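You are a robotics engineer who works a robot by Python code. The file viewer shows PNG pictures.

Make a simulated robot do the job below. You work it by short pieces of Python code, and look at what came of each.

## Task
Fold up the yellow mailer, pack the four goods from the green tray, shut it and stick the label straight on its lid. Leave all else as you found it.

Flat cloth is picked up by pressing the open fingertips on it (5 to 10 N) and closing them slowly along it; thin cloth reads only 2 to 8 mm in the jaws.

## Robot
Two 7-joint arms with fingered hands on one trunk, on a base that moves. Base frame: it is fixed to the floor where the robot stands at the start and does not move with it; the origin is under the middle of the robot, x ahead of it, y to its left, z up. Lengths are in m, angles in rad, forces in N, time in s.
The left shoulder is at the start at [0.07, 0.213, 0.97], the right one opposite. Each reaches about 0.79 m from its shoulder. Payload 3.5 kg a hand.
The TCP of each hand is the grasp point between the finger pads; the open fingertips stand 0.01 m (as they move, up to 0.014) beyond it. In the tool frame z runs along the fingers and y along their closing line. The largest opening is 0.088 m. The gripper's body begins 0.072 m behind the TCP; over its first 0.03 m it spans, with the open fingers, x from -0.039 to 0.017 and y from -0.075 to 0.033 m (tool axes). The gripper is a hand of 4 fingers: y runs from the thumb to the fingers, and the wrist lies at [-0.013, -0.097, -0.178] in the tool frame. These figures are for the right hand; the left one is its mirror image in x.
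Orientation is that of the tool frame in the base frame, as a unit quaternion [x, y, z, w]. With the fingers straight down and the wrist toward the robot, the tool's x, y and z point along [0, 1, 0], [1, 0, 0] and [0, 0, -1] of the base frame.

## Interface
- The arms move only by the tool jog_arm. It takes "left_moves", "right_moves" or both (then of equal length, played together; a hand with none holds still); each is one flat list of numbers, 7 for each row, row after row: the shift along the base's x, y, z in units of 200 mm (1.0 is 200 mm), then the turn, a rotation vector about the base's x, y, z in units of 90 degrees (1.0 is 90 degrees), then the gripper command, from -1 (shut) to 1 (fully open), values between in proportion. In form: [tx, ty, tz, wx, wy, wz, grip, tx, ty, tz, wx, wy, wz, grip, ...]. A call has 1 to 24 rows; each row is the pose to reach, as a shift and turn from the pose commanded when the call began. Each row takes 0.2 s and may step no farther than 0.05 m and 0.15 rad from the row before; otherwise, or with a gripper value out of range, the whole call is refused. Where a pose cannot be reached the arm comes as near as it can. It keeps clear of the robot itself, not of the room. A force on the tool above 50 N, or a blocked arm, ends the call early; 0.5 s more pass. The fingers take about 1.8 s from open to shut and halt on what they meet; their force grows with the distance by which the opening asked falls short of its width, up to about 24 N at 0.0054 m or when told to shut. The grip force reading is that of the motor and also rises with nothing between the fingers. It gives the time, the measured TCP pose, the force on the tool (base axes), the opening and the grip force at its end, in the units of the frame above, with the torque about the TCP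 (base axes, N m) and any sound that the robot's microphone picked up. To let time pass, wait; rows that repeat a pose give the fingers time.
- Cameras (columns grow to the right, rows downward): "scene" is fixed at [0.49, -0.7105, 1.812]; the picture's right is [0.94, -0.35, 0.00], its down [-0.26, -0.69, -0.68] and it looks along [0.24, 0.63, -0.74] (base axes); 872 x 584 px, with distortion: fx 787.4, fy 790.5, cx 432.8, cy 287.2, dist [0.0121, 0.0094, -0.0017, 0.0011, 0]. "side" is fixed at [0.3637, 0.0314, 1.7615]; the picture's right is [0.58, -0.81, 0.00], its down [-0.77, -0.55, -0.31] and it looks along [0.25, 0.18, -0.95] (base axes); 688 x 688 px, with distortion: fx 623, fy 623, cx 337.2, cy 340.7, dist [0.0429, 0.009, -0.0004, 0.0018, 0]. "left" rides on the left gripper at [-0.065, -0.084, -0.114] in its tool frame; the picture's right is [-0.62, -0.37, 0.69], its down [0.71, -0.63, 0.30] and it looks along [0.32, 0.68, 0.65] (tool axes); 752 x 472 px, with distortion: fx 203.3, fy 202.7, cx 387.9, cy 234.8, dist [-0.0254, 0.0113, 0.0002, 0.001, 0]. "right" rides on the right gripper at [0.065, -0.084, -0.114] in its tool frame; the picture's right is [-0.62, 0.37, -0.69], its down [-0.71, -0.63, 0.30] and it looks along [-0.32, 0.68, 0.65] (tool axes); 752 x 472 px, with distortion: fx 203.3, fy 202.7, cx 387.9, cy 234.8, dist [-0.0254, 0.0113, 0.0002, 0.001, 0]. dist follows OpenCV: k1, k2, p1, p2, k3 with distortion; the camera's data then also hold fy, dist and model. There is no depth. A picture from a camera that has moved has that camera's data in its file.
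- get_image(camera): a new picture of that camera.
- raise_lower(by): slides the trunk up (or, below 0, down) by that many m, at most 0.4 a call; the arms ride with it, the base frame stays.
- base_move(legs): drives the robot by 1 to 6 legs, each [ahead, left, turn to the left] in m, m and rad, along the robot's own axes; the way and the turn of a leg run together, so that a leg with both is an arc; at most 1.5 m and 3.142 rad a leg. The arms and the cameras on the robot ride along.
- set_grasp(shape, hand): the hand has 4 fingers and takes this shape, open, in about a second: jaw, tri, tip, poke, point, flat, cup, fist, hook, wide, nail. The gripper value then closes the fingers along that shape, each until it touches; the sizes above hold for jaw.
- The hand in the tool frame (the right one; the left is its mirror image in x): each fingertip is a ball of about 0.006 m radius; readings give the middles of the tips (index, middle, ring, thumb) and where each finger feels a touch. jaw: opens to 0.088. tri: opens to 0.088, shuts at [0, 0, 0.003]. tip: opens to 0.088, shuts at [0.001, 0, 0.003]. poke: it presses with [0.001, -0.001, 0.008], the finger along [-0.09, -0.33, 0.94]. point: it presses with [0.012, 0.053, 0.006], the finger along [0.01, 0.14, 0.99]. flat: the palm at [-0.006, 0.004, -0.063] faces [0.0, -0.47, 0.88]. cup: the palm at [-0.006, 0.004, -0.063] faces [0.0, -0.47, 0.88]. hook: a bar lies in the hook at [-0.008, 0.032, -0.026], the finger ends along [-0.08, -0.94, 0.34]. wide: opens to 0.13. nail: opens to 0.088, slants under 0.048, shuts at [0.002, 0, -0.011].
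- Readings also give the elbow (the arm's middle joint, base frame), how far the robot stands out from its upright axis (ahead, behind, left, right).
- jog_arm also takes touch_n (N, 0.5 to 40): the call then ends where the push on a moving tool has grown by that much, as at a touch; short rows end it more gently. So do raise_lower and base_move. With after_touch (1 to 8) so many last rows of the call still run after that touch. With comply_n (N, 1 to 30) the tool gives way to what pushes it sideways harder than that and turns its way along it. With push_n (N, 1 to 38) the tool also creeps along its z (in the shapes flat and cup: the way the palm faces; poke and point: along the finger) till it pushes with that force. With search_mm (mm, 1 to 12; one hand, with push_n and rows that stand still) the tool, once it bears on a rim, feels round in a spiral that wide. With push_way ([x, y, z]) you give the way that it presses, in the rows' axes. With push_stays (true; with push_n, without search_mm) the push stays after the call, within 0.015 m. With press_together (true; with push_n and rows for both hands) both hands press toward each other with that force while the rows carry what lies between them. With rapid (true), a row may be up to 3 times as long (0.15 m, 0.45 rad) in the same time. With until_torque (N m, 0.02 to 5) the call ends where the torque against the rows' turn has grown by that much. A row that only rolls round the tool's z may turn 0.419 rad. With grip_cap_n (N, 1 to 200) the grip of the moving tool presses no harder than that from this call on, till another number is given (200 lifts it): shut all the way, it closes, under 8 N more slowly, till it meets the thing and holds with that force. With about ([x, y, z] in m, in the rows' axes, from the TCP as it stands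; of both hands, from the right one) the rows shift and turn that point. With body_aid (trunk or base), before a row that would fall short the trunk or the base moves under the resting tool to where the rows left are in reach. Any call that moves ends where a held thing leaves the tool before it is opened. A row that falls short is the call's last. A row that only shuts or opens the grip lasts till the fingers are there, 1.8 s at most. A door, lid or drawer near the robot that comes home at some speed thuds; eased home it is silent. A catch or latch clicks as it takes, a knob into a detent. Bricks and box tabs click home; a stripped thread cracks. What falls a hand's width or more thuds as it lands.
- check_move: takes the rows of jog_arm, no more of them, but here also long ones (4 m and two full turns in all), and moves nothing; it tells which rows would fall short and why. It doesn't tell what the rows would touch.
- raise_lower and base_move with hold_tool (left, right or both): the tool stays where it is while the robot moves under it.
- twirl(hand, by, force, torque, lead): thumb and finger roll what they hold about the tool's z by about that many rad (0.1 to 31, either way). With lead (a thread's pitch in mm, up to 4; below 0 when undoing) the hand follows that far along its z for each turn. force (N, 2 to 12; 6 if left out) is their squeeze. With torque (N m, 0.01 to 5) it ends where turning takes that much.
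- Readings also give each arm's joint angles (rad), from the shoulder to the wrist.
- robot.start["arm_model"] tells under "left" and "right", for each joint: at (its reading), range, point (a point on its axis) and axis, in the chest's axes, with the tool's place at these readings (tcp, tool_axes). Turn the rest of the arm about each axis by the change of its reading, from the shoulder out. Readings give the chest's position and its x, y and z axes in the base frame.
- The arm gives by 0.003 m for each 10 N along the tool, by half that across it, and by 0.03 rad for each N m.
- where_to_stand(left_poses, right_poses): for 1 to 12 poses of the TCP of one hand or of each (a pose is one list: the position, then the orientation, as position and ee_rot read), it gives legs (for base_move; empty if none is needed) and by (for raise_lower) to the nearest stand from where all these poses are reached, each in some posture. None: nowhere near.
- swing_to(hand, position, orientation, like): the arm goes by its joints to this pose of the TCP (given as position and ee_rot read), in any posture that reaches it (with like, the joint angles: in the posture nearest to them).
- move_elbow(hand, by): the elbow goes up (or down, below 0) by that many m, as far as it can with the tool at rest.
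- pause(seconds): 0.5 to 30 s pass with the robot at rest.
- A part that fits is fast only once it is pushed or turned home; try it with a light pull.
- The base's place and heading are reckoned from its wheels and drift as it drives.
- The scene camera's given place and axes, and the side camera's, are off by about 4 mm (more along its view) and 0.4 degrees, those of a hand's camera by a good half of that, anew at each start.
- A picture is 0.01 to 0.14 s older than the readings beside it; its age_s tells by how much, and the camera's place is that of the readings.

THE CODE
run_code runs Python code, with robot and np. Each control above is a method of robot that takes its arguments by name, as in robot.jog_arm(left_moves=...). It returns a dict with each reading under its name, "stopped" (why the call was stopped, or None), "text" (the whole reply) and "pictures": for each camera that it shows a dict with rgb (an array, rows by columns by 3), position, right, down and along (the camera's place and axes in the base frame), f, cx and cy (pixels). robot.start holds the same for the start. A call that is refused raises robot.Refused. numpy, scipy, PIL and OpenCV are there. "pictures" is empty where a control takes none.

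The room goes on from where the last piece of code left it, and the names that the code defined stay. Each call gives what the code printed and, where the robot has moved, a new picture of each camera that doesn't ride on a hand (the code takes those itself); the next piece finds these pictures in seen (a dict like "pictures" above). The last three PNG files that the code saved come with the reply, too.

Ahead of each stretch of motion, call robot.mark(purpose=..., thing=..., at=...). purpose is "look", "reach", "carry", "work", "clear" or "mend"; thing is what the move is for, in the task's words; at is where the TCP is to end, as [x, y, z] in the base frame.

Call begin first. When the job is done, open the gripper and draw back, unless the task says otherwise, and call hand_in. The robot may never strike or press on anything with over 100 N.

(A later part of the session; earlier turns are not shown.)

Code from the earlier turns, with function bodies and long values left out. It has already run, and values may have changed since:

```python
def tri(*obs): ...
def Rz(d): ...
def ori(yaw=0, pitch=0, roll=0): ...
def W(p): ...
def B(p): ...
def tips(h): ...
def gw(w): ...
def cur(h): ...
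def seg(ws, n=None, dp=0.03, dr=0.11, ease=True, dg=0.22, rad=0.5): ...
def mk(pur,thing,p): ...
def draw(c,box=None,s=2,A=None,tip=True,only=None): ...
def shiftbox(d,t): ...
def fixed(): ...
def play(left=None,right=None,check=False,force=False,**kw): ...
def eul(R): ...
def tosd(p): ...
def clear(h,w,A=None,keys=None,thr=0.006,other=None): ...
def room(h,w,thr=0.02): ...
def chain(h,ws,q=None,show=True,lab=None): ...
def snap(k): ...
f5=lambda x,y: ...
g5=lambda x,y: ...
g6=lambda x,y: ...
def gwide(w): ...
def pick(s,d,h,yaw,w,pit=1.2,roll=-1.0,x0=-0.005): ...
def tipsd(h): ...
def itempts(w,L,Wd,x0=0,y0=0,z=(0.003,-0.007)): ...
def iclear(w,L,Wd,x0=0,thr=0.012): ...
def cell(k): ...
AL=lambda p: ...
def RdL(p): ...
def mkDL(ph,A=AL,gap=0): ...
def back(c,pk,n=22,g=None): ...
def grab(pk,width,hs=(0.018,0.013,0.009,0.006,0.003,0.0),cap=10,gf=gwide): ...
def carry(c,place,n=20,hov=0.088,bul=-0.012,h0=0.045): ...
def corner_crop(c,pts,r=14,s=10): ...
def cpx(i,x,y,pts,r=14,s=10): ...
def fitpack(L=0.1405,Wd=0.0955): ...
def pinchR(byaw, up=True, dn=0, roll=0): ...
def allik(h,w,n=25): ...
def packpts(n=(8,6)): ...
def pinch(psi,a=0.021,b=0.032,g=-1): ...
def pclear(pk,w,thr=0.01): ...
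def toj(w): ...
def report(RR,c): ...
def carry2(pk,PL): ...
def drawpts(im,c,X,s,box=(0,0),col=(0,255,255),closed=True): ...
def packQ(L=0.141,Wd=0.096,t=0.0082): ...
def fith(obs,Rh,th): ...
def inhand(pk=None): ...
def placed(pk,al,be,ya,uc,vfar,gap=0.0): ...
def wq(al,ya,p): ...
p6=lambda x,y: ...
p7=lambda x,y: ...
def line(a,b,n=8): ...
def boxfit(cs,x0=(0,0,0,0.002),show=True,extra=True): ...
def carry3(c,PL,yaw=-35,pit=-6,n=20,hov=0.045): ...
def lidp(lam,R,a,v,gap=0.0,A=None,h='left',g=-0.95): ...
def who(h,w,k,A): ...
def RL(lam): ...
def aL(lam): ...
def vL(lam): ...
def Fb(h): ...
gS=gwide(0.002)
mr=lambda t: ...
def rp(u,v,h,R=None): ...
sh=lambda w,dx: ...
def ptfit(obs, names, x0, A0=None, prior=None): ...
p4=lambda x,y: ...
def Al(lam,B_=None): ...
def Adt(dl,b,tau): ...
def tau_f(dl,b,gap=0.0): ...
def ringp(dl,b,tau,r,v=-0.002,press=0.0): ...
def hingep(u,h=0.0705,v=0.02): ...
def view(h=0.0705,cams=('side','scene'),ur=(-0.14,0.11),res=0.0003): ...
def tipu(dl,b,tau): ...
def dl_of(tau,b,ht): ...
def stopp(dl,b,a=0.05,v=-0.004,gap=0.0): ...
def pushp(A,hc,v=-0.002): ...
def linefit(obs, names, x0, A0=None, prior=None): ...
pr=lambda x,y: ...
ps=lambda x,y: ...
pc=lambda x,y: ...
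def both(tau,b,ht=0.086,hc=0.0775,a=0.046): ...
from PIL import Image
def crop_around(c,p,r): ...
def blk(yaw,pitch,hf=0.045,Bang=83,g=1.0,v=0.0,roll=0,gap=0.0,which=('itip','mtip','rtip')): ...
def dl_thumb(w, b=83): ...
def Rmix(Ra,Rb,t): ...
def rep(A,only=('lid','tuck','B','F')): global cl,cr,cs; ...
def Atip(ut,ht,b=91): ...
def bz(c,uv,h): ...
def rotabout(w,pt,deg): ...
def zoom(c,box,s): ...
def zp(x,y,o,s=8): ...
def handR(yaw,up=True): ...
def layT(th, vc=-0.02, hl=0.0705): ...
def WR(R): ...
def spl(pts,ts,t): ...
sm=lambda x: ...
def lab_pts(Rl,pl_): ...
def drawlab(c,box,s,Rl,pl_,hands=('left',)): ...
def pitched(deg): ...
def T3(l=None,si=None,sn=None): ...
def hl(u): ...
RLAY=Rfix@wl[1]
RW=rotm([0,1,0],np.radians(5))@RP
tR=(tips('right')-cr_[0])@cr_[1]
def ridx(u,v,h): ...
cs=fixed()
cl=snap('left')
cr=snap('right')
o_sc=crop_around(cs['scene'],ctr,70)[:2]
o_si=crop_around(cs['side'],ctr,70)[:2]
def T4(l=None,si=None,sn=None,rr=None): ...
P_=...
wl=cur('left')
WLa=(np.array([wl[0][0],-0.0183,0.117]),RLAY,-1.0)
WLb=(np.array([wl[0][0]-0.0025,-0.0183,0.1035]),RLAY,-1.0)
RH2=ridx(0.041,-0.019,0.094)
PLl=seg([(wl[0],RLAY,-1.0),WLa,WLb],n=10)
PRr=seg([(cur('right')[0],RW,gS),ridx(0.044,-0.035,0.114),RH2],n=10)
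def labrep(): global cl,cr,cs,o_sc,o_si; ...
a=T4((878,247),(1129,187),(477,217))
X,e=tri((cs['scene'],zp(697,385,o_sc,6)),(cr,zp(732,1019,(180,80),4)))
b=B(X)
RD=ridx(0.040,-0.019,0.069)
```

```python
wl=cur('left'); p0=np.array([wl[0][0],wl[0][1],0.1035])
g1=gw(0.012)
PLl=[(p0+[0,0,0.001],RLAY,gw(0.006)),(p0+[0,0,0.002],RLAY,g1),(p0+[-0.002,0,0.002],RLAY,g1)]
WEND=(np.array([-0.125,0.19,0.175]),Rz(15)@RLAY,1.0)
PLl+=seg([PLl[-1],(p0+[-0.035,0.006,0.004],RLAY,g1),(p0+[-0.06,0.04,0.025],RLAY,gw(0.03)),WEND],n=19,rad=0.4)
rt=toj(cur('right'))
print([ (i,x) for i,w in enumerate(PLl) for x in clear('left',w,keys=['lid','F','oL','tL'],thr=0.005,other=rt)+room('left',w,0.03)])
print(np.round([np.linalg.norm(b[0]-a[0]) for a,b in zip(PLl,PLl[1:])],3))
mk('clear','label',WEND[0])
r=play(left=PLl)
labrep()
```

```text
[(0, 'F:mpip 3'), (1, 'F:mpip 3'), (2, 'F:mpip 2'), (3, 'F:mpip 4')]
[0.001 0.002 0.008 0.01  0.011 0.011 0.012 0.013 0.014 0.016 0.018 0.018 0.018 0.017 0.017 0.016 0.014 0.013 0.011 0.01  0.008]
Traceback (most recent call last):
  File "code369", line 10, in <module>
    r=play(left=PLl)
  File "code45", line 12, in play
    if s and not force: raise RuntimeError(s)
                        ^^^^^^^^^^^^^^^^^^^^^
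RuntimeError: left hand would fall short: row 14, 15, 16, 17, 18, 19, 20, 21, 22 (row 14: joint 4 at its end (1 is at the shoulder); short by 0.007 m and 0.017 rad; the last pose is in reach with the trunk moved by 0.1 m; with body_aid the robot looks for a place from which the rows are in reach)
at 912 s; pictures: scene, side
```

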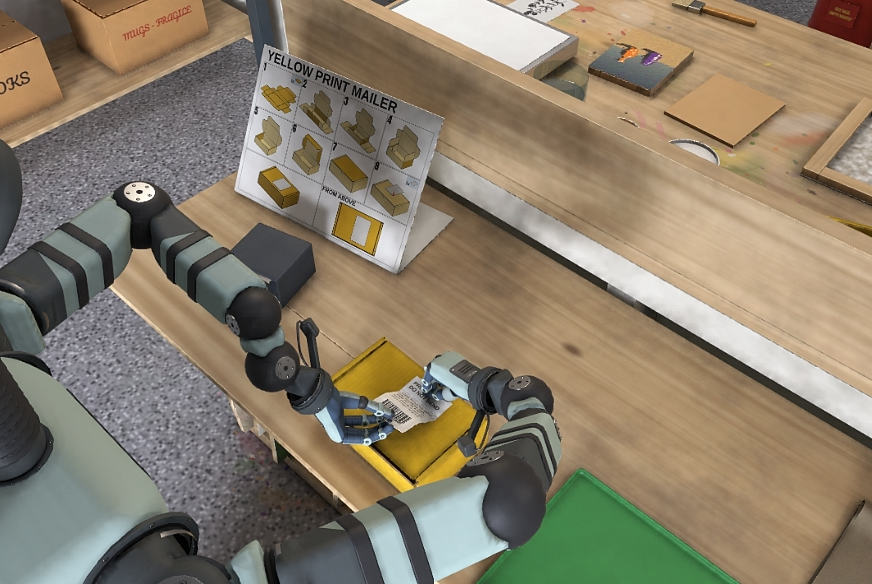

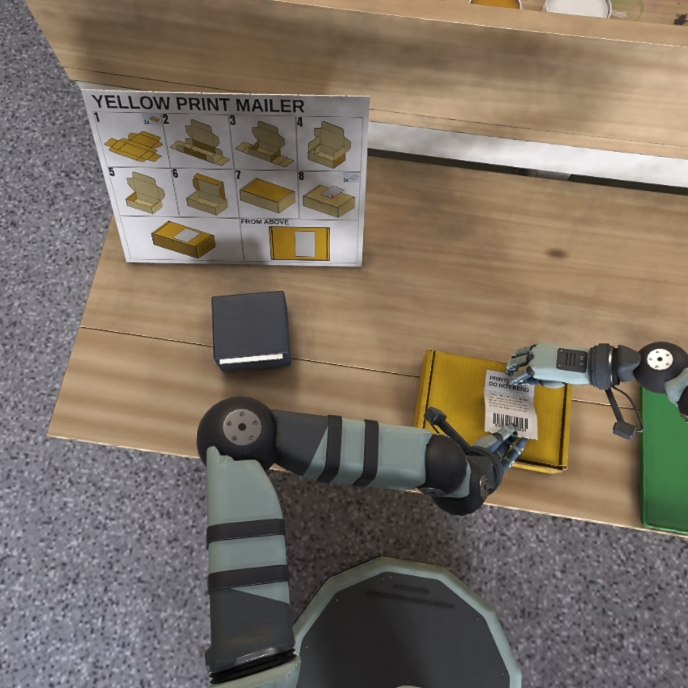

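```python
PLl=[(p0+[0,0,0.001],RLAY,gw(0.006)),(p0+[0,0,0.002],RLAY,g1),(p0+[-0.002,0,0.002],RLAY,g1)]
WEND=(np.array([-0.075,0.20,0.165]),Rz(-22)@RLAY,1.0)
PLl+=seg([PLl[-1],(p0+[-0.034,0.006,0.004],RLAY,g1),(p0+[-0.05,0.04,0.02],Rz(-7)@RLAY,gw(0.03)),WEND],n=19,rad=0.4)
print([ (i,x) for i,w in enumerate(PLl) for x in clear('left',w,keys=['lid','F','oL','tL'],thr=0.005,other=rt)+room('left',w,0.03)])
print(max(q[3] for q in chain('left',PLl,show=False)))
mk('clear','label',WEND[0])
r=play(left=PLl)
labrep()
```

```text
[(0, 'F:mpip 3'), (1, 'F:mpip 3'), (2, 'F:mpip 2'), (3, 'F:mpip 4')]
2.33503028835269
t 917.8 stopped: None
  l box [-0.074  0.199  0.165] F [-0.5  0.1  0.1] w 0.0819 gf 0.0 q [1.717, 1.285, 1.367, 2.196, 0.862, -0.192, 1.555]
  r box [ 0.046 -0.024  0.081] F [-0.4 -0.9  0. ] w 0.0 gf 10.2 q [1.644, 0.463, 0.682, 1.211, -0.415, -0.742, -1.485]
[-0.074  0.199  0.165] [ 0.046 -0.024  0.081] [[0.0408, -0.0174, 0.0789], [0.0545, -0.0201, 0.0773], [0.0685, -0.0229, 0.0789], [0.0465, -0.0238, 0.079]]
at 918 s; pictures: scene, side, a.png, b.png, c.png
```

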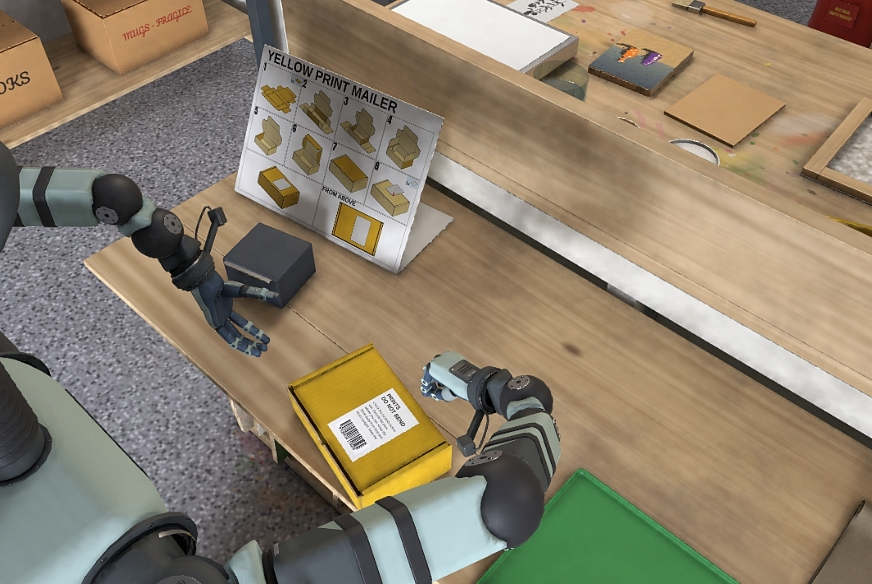

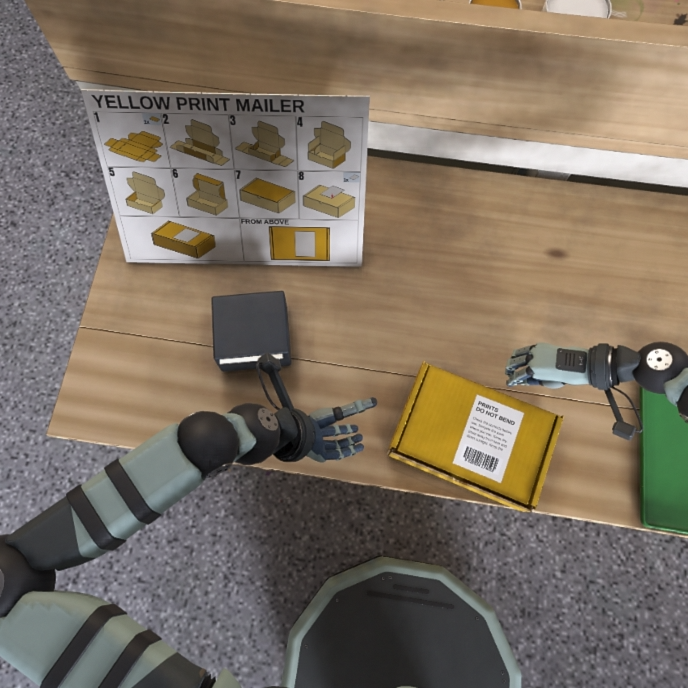

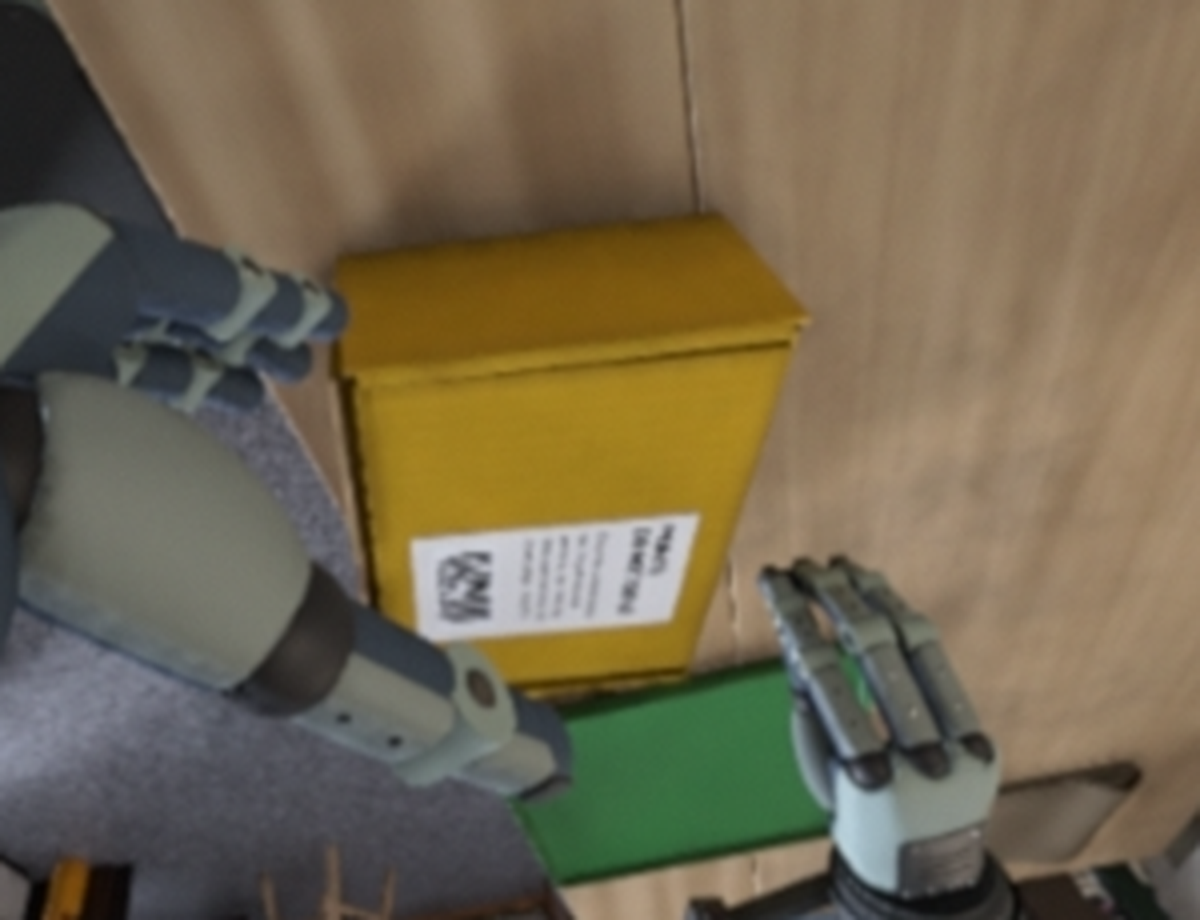

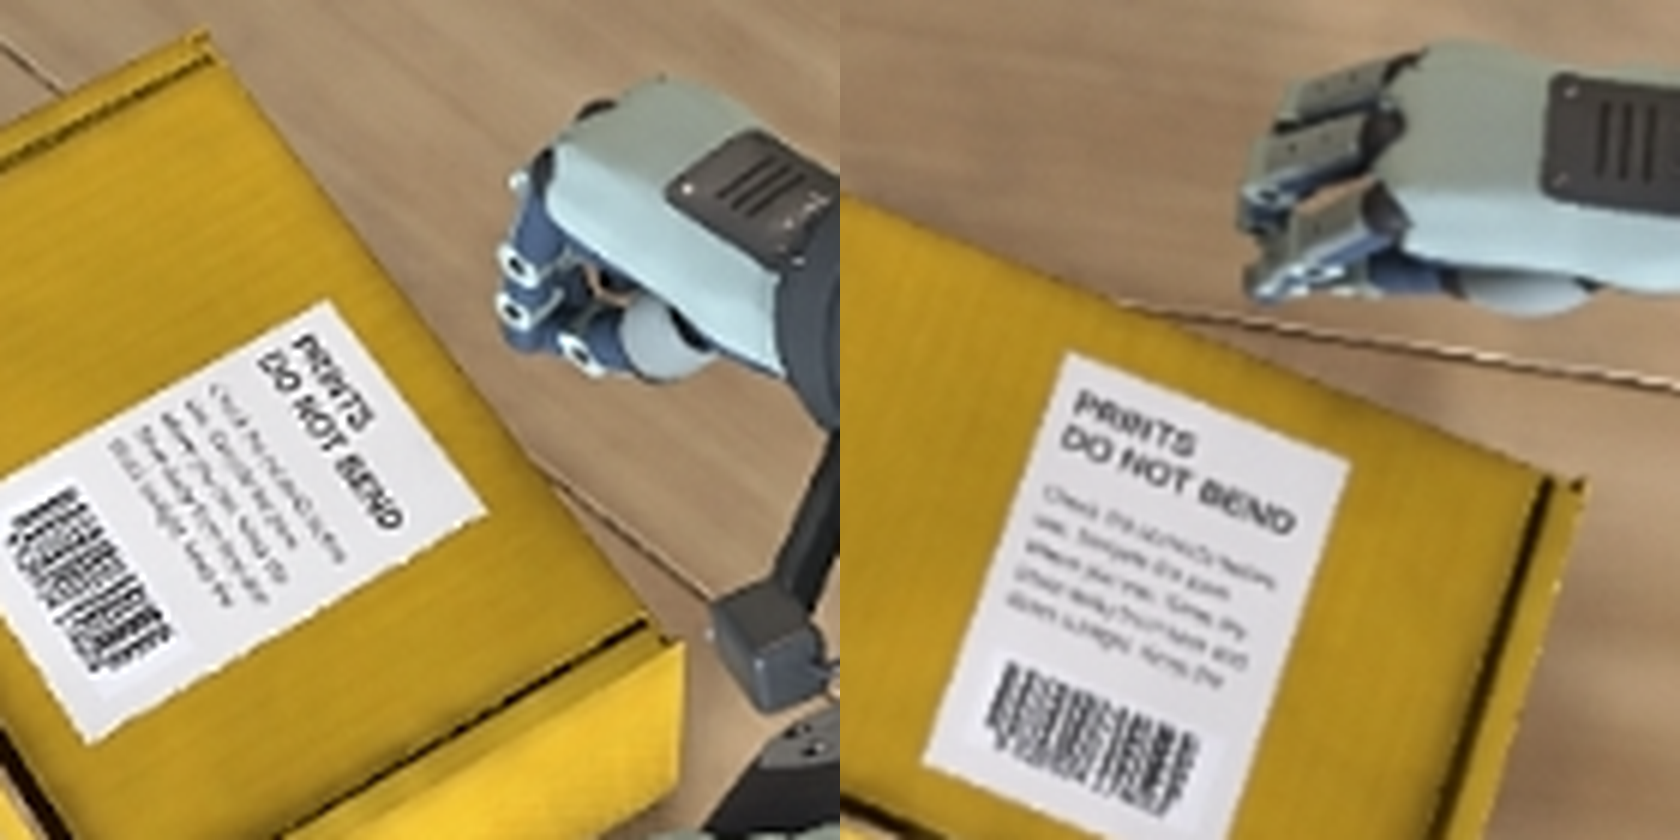

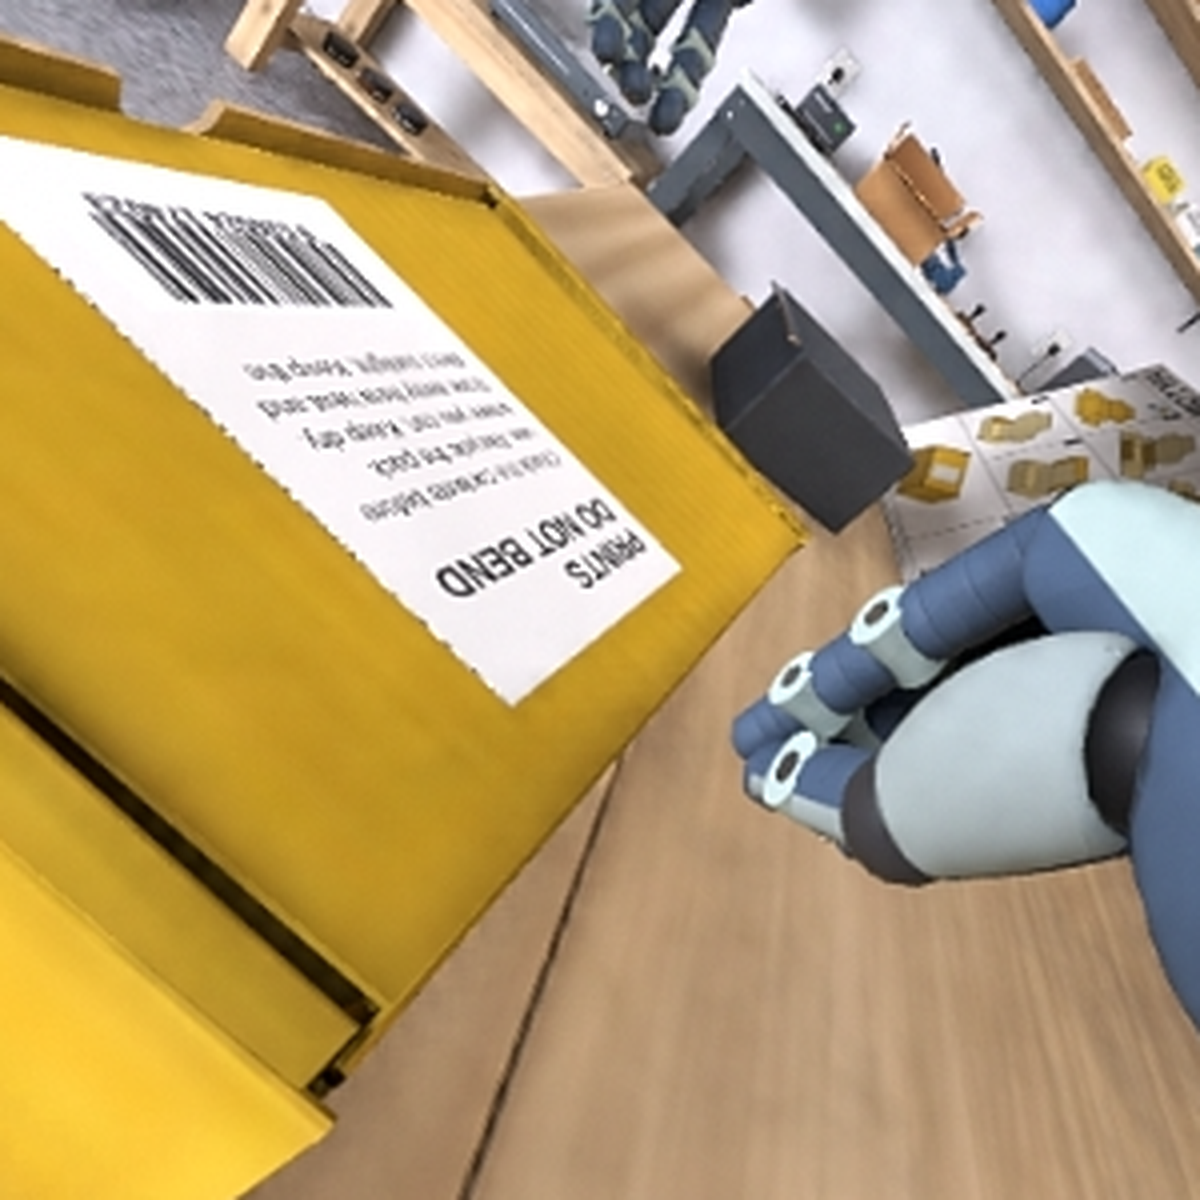

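```python
def sp_(x,y): return zp(x-840,y,o_si,6)
L=[bz(cs['side'],sp_(1067,351),0.0695),bz(cs['side'],sp_(1351,464),0.0695),bz(cs['side'],sp_(922,762),0.0655)]
print(L)
gapR=[bz(cs['side'],sp_(1548,483),0.069),bz(cs['side'],sp_(1443,835),0.067)]
rear=[bz(cs['side'],sp_(845,192),0.0695),bz(cs['side'],sp_(1540,474),0.0695)]
d=gapR[0]-gapR[1]; yaw1=np.degrees(np.arctan2(d[1],d[0])); d=rear[0]-rear[1]; yaw2=np.degrees(np.arctan2(-d[0],d[1])); print(yaw1,yaw2)
yw=(yaw1+yaw2)/2; Rn=Rz(yw)
u0=np.mean([(Rn.T@p)[0] for p in rear])-0.0733; v0=np.mean([(Rn.T@p)[1] for p in gapR])+0.105
sh=Rn@np.array([u0,v0,0]); print(sh)
shiftbox(sh[:2],yw)
Image.fromarray(view(0.068,ur=(-0.11,0.09),res=0.0003)).save('a.png')
print('corners sd',[tosd(W((u,v,0))).round(3).tolist() for u in(-0.075,0.075) for v in(-0.114,0.114)])
Image.fromarray(draw(cr,None,2,only=['lid','F','oR','B'])).save('b.png')
Image.fromarray(draw(cl,(300,150,600,380),4,only=['lid','F','oL','B'])).save('c.png')
```

```text
[array([0.014, 0.03 , 0.07 ]), array([-0.002, -0.045,  0.07 ]), array([-0.098,  0.053,  0.066])]
-11.204285796860315 -12.636919006537651
[-0.045  0.022  0.   ]
box now {'O': array([ 0.631, -0.055,  0.738]), 'th': np.float64(13.215545518241779)}
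corners sd [[-0.427, -0.002, 0.0], [-0.205, 0.052, 0.0], [-0.462, 0.144, 0.0], [-0.24, 0.197, 0.0]]
at 918 s; pictures: a.png, b.png, c.png
```

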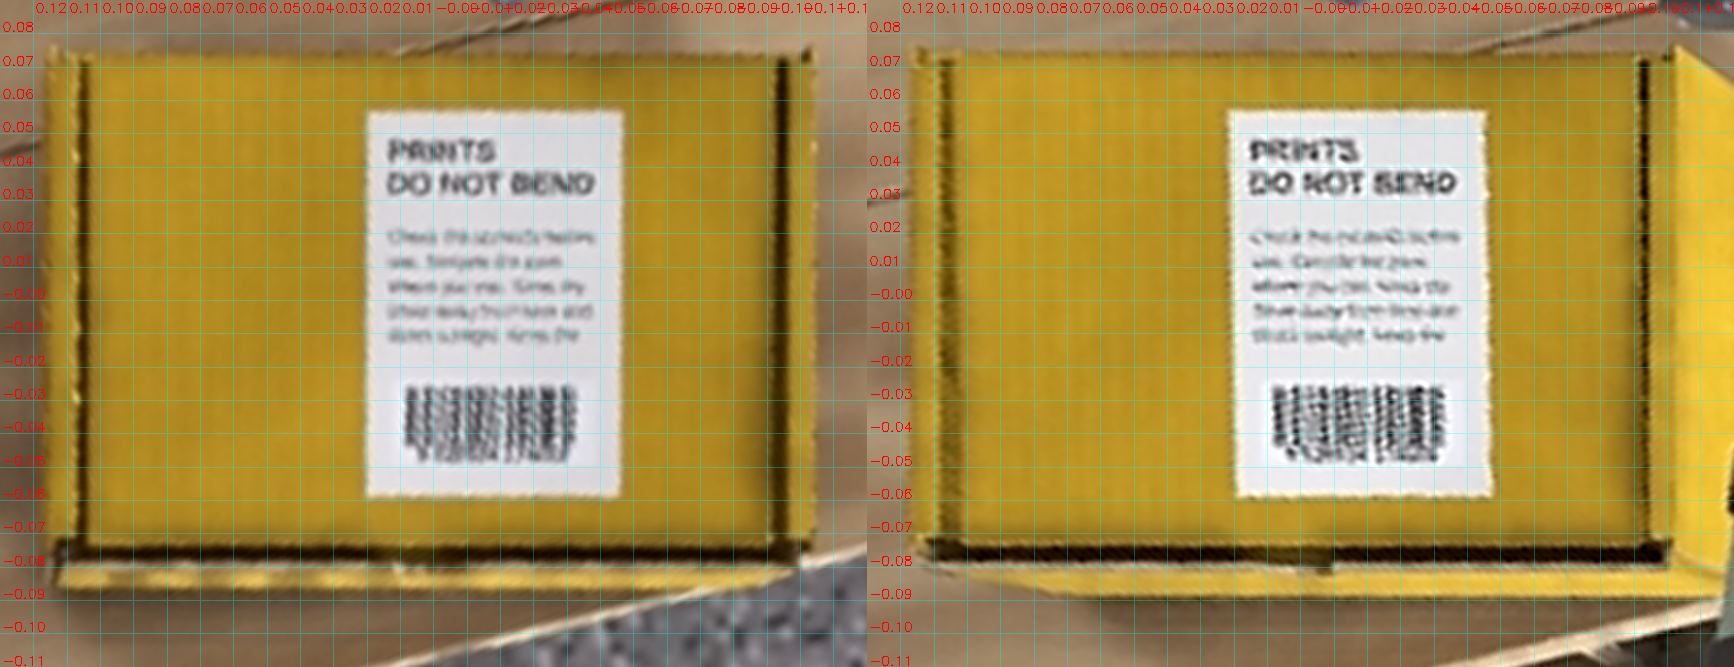

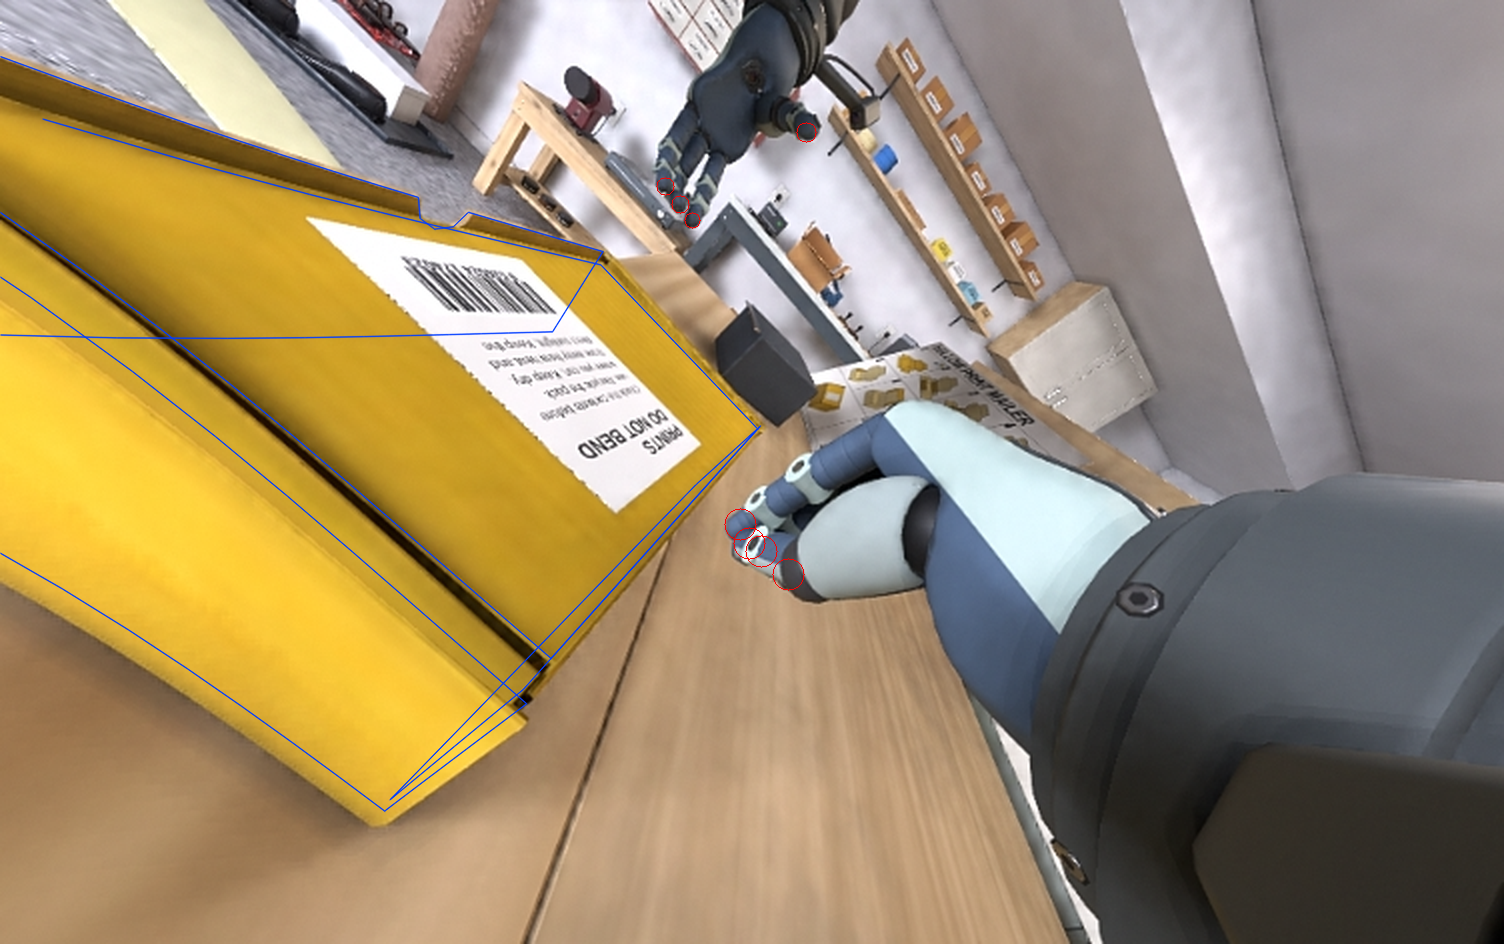

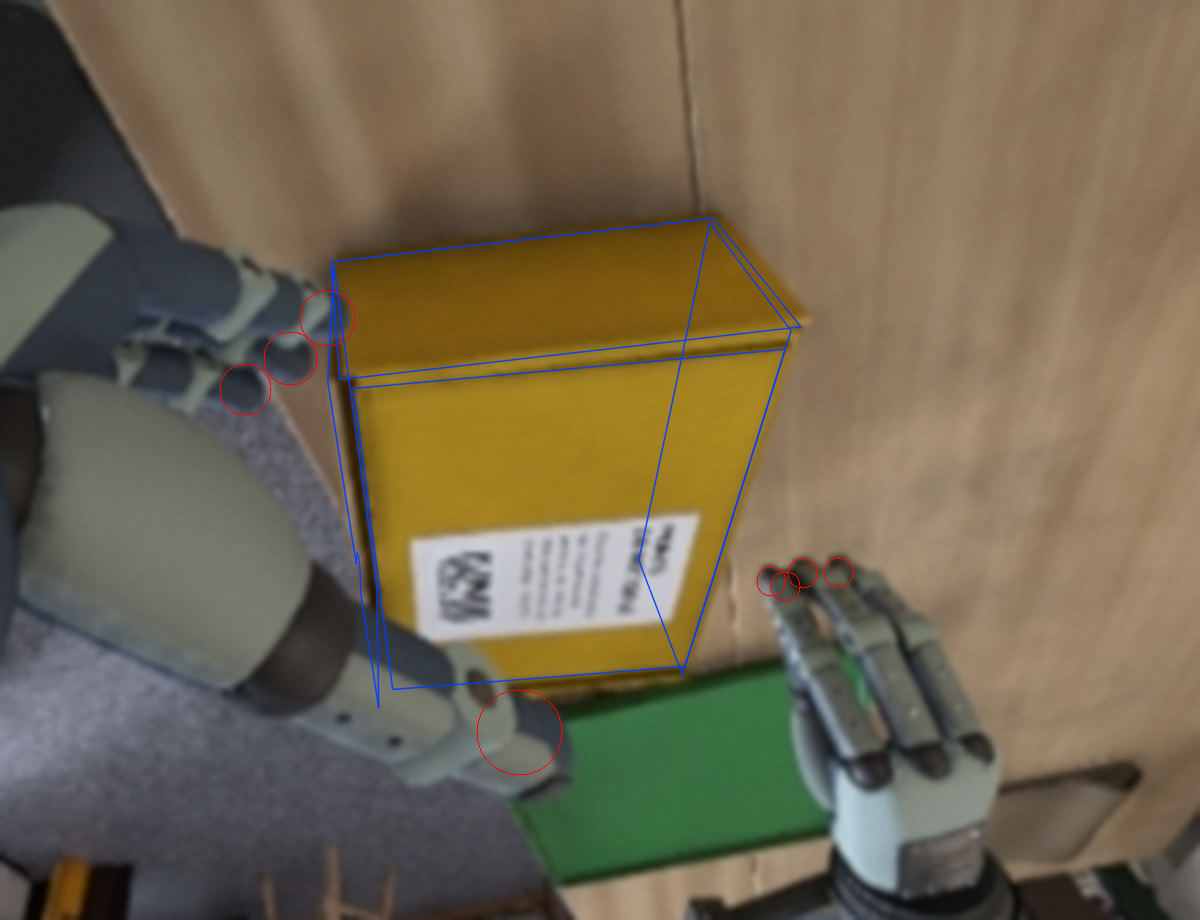

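```python
def rmid(u,v,h): return (np.array([u,v,h])-RW@tR[1],RW,gS)
c=cur('right'); print(c[0].round(3),eul(c[1]))
S0=rmid(0.037,0.011,hl(0.037)+0.0063+0.0025)
PRr=seg([(c[0],c[1],gS),(c[0]+[-0.012,0.006,0.011],Rmix(c[1],RW,0.25),gS),(S0[0]+[0.01,-0.006,0.011],RW,gS),S0],n=10,rad=0.3)
print([(i,x) for i,w in enumerate(PRr) for x in clear('right',toj(w),keys=['lid','B'],thr=0.004)])
lanes=[(0.037,0.011),(0.037,-0.047),(-0.001,-0.047),(-0.001,0.011),(-0.039,0.011),(-0.039,-0.047)]
WS=[rmid(u,v,hl(u)+0.0063+0.0025) for u,v in lanes]
PW=seg(WS,n=22,ease=False,dp=0.012,rad=0.35)
print([np.round(q,2).tolist() for q in chain('right',[PRr[-1]]+WS,show=False)])
mk('reach','label',S0[0])
r=play(right=PRr)
print(tips('right').round(4))
mk('work','label',WS[-1][0])
r=play(right=[S0,S0]+PW,start={'right':S0},push_n=6,push_way=[0,0,-1])
labrep()
```

```text
[ 0.098 -0.025  0.081] [99.7 23.8  4.6]
[(8, 'lid:ttip 3'), (9, 'lid:ttip -0')]
[[1.77, 0.5, 0.61, 1.7, -0.37, -0.21, -1.49], [1.78, 0.49, 0.6, 1.69, -0.39, -0.2, -1.48], [1.84, 0.61, 0.48, 1.76, -0.44, -0.28, -1.55], [1.88, 0.62, 0.42, 1.92, -0.46, -0.17, -1.61], [1.82, 0.48, 0.53, 1.85, -0.43, -0.08, -1.52], [1.83, 0.48, 0.51, 1.98, -0.45, 0.04, -1.58], [1.9, 0.62, 0.37, 2.06, -0.5, -0.06, -1.68]]
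t 920.7 stopped: None
  l box [-0.065  0.168  0.165] F [-0.3  0.6 -1.3] w 0.0819 gf 0.0 q [1.717, 1.285, 1.367, 2.196, 0.86, -0.192, 1.555]
  r box [0.027 0.008 0.08 ] F [ 0.3 -0.2 -0.3] w 0.0 gf 10.5 q [1.77, 0.503, 0.625, 1.7, -0.356, -0.211, -1.499]
[[0.022 0.014 0.079]
 [0.036 0.012 0.077]
 [0.05  0.009 0.078]
 [0.028 0.008 0.079]]
t 925.9 stopped: None
  l box [-0.065  0.168  0.165] F [-0.5 -0.2  0.2] w 0.0819 gf 0.1 q [1.717, 1.283, 1.365, 2.192, 0.86, -0.192, 1.555]
  r box [-0.048 -0.05   0.076] F [-0.4  3.   6.8] w 0.0 gf 9.9 q [1.855, 0.667, 0.447, 2.053, -0.428, -0.075, -1.71]
  | right_touch: [-, [-0.0121, 0.0029, 0.0086], -, -]
[-0.065  0.168  0.165] [-0.048 -0.05   0.076] [[-0.0527, -0.0444, 0.0741], [-0.0392, -0.0447, 0.0739], [-0.0249, -0.0495, 0.0739], [-0.0467, -0.0511, 0.0747]]
at 926 s; pictures: scene, side, a.png, b.png, c.png
```

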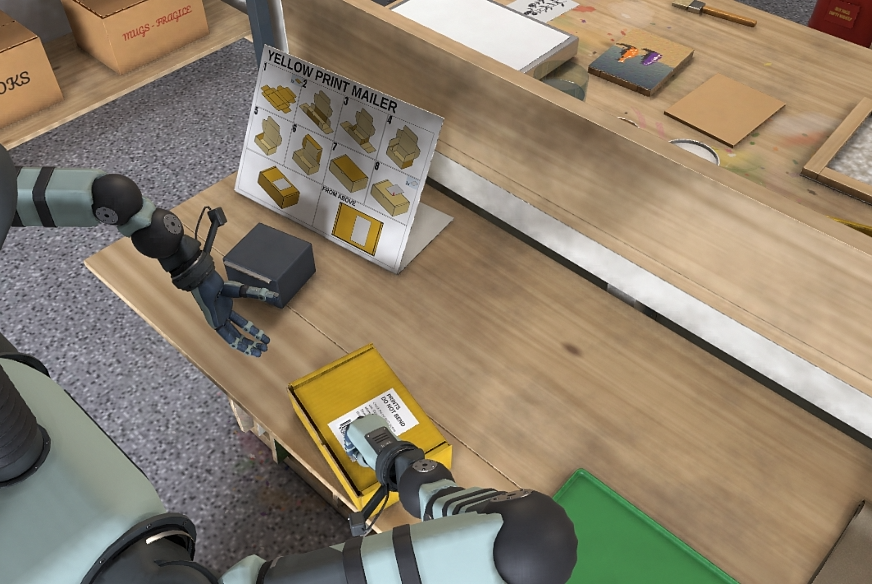

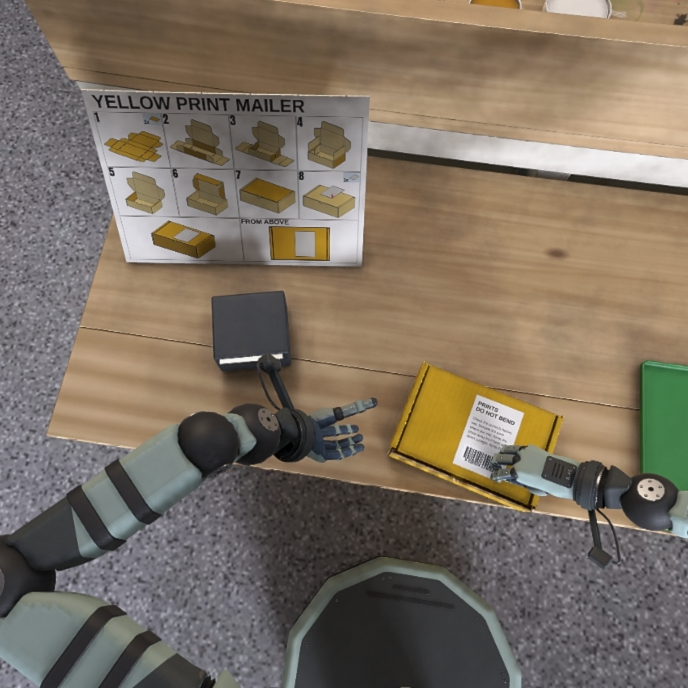

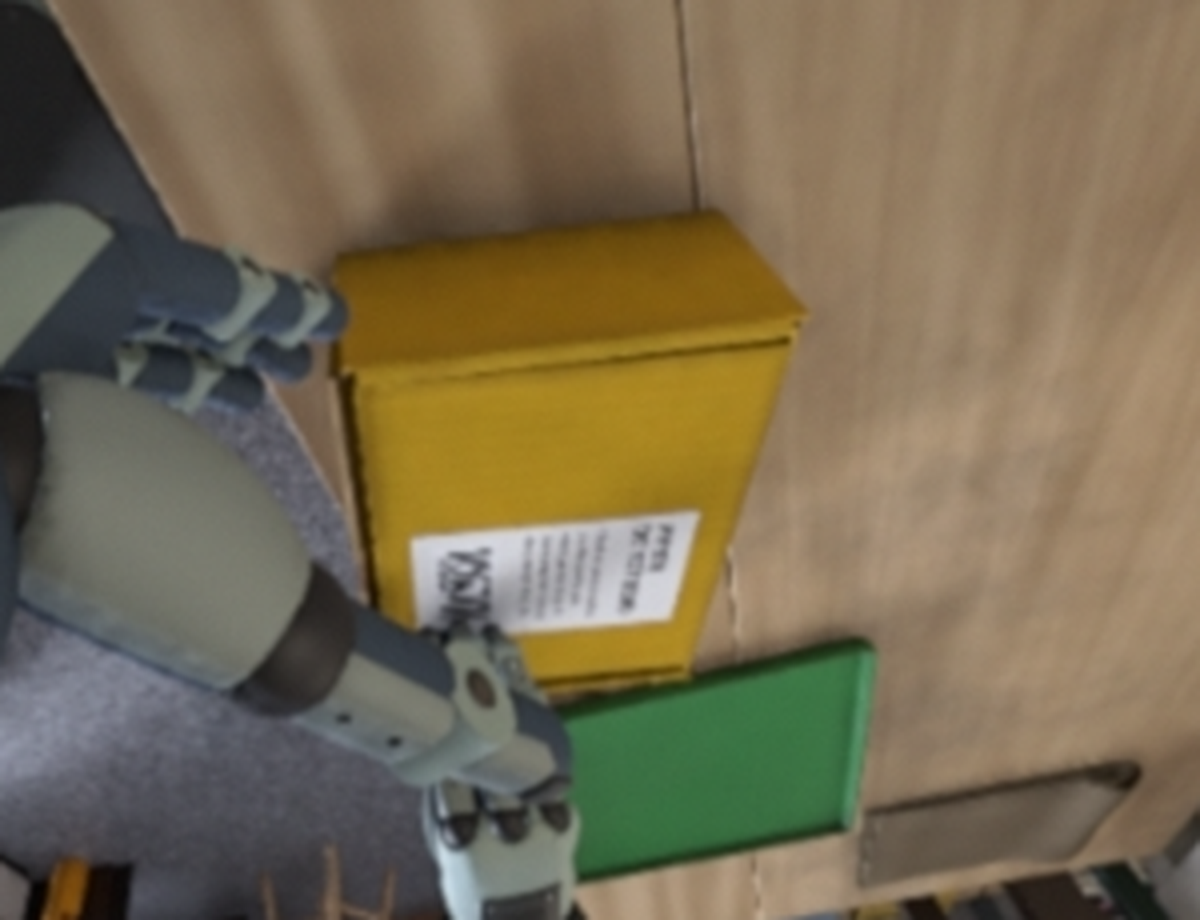

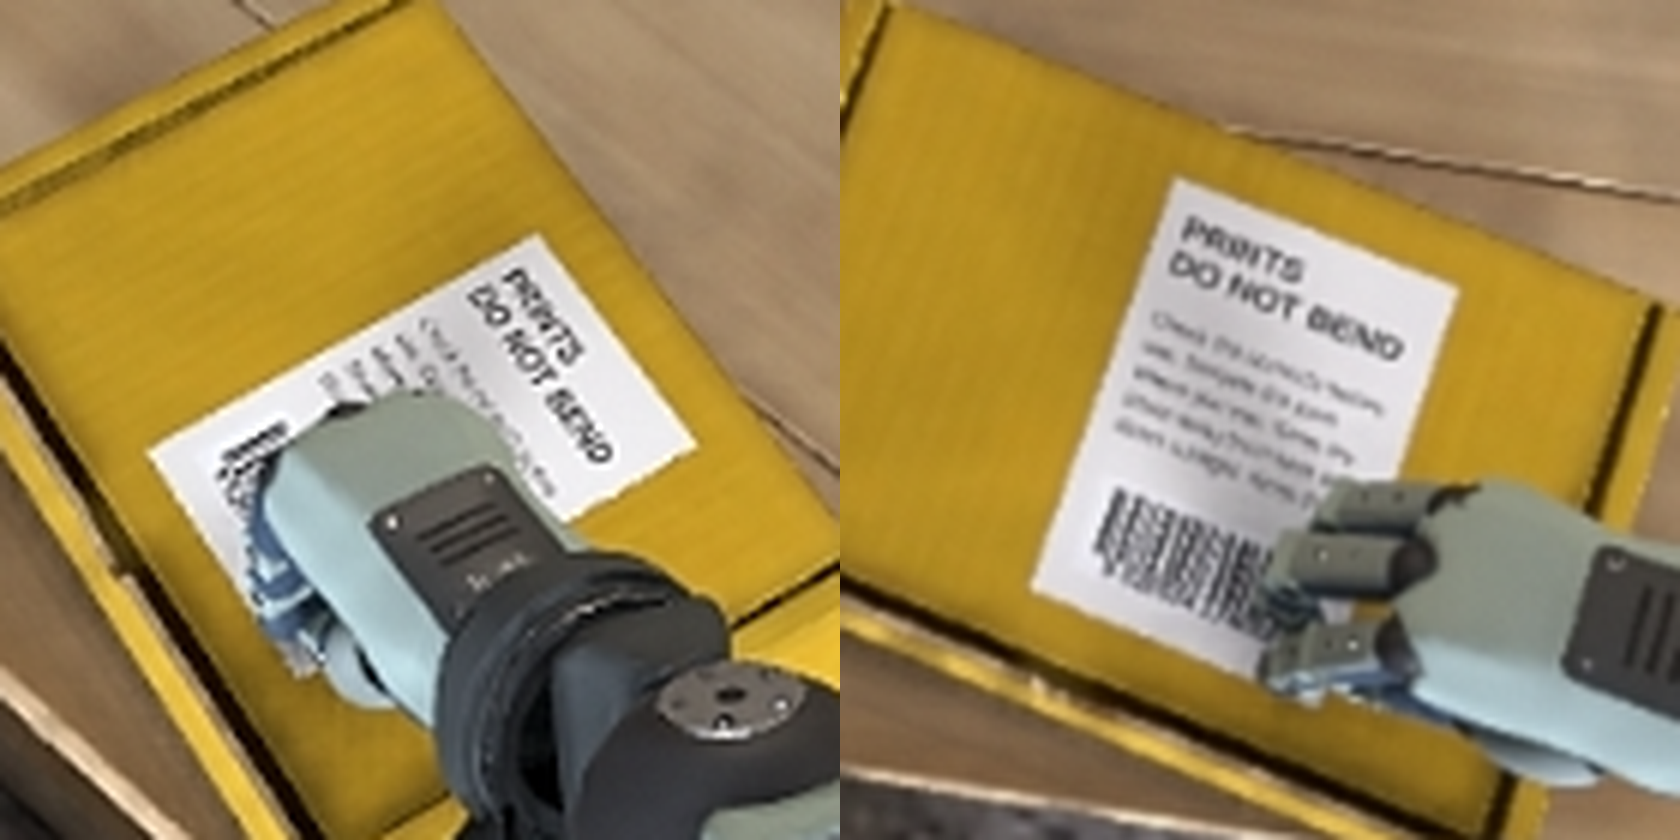

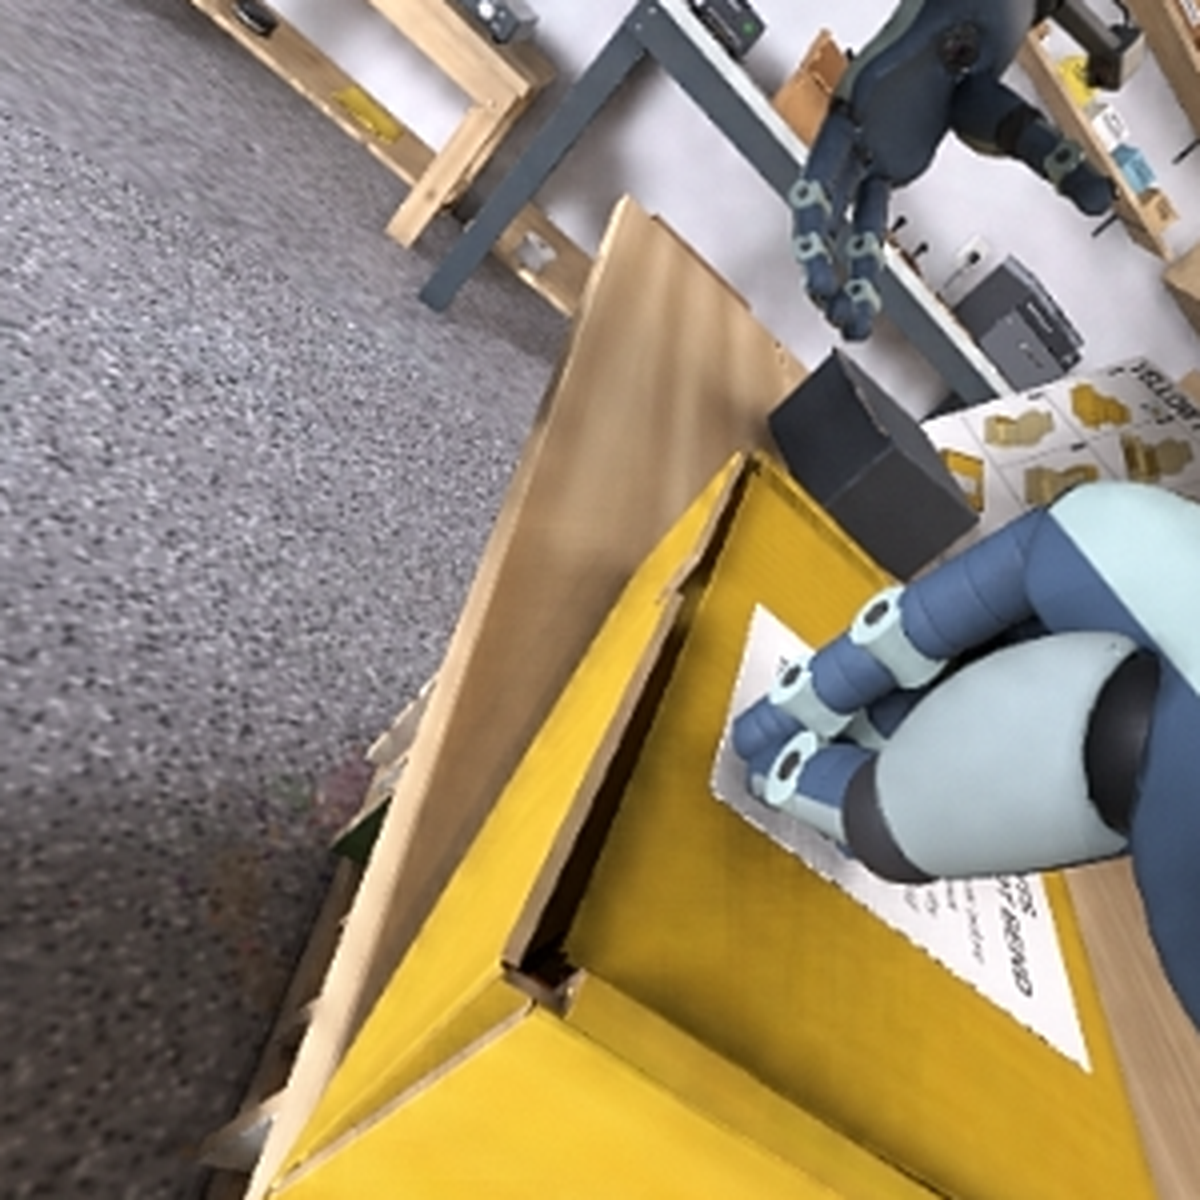

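```python
c=cur('right'); RN=ori(94,24)
def rring(u,v,h,R=RN): return (np.array([u,v,h])-R@tR[2],R,gS)
N0=rring(-0.095,-0.038,0.059); N1=rring(-0.088+0.042,-0.036,0.059)
PRr=seg([(c[0]-[0,0,0.002],RW,gS),(c[0]+[-0.006,0,0.012],RW,gS),rring(-0.085,-0.04,0.09),rring(-0.098,-0.038,0.078),N0],n=12,rad=0.3)
print([(i,x) for i,w in enumerate(PRr) for x in clear('right',toj(w),keys=['lid','F'],thr=0.005)])
PN=seg([N0,N1],n=11)
mk('mend','yellow mailer',N1[0])
r=play(right=PRr+PN,start={'right':(c[0]-[0,0,0.002],c[1],gS)})
labrep()
```

```text
[(0, 'lid:ttip 1')]
t 930.9 stopped: None
  l box [-0.065  0.167  0.165] F [ 1. -0.  0.] w 0.0819 gf 0.0 q [1.717, 1.283, 1.365, 2.194, 0.86, -0.192, 1.555]
  r box [-0.07  -0.04   0.059] F [-1.  -0.3  1.7] w 0.0 gf 9.9 q [1.803, 0.604, 0.438, 2.066, -0.459, -0.033, -1.852]
  | right_touch: [-, -, [-0.0287, 0.0123, -0.0058], -]
[-0.065  0.168  0.165] [-0.07  -0.04   0.059] [[-0.0756, -0.0344, 0.0567], [-0.0616, -0.0347, 0.0573], [-0.0475, -0.0369, 0.059], [-0.069, -0.0406, 0.0579]]
at 931 s; pictures: scene, side, a.png, b.png, c.png
```

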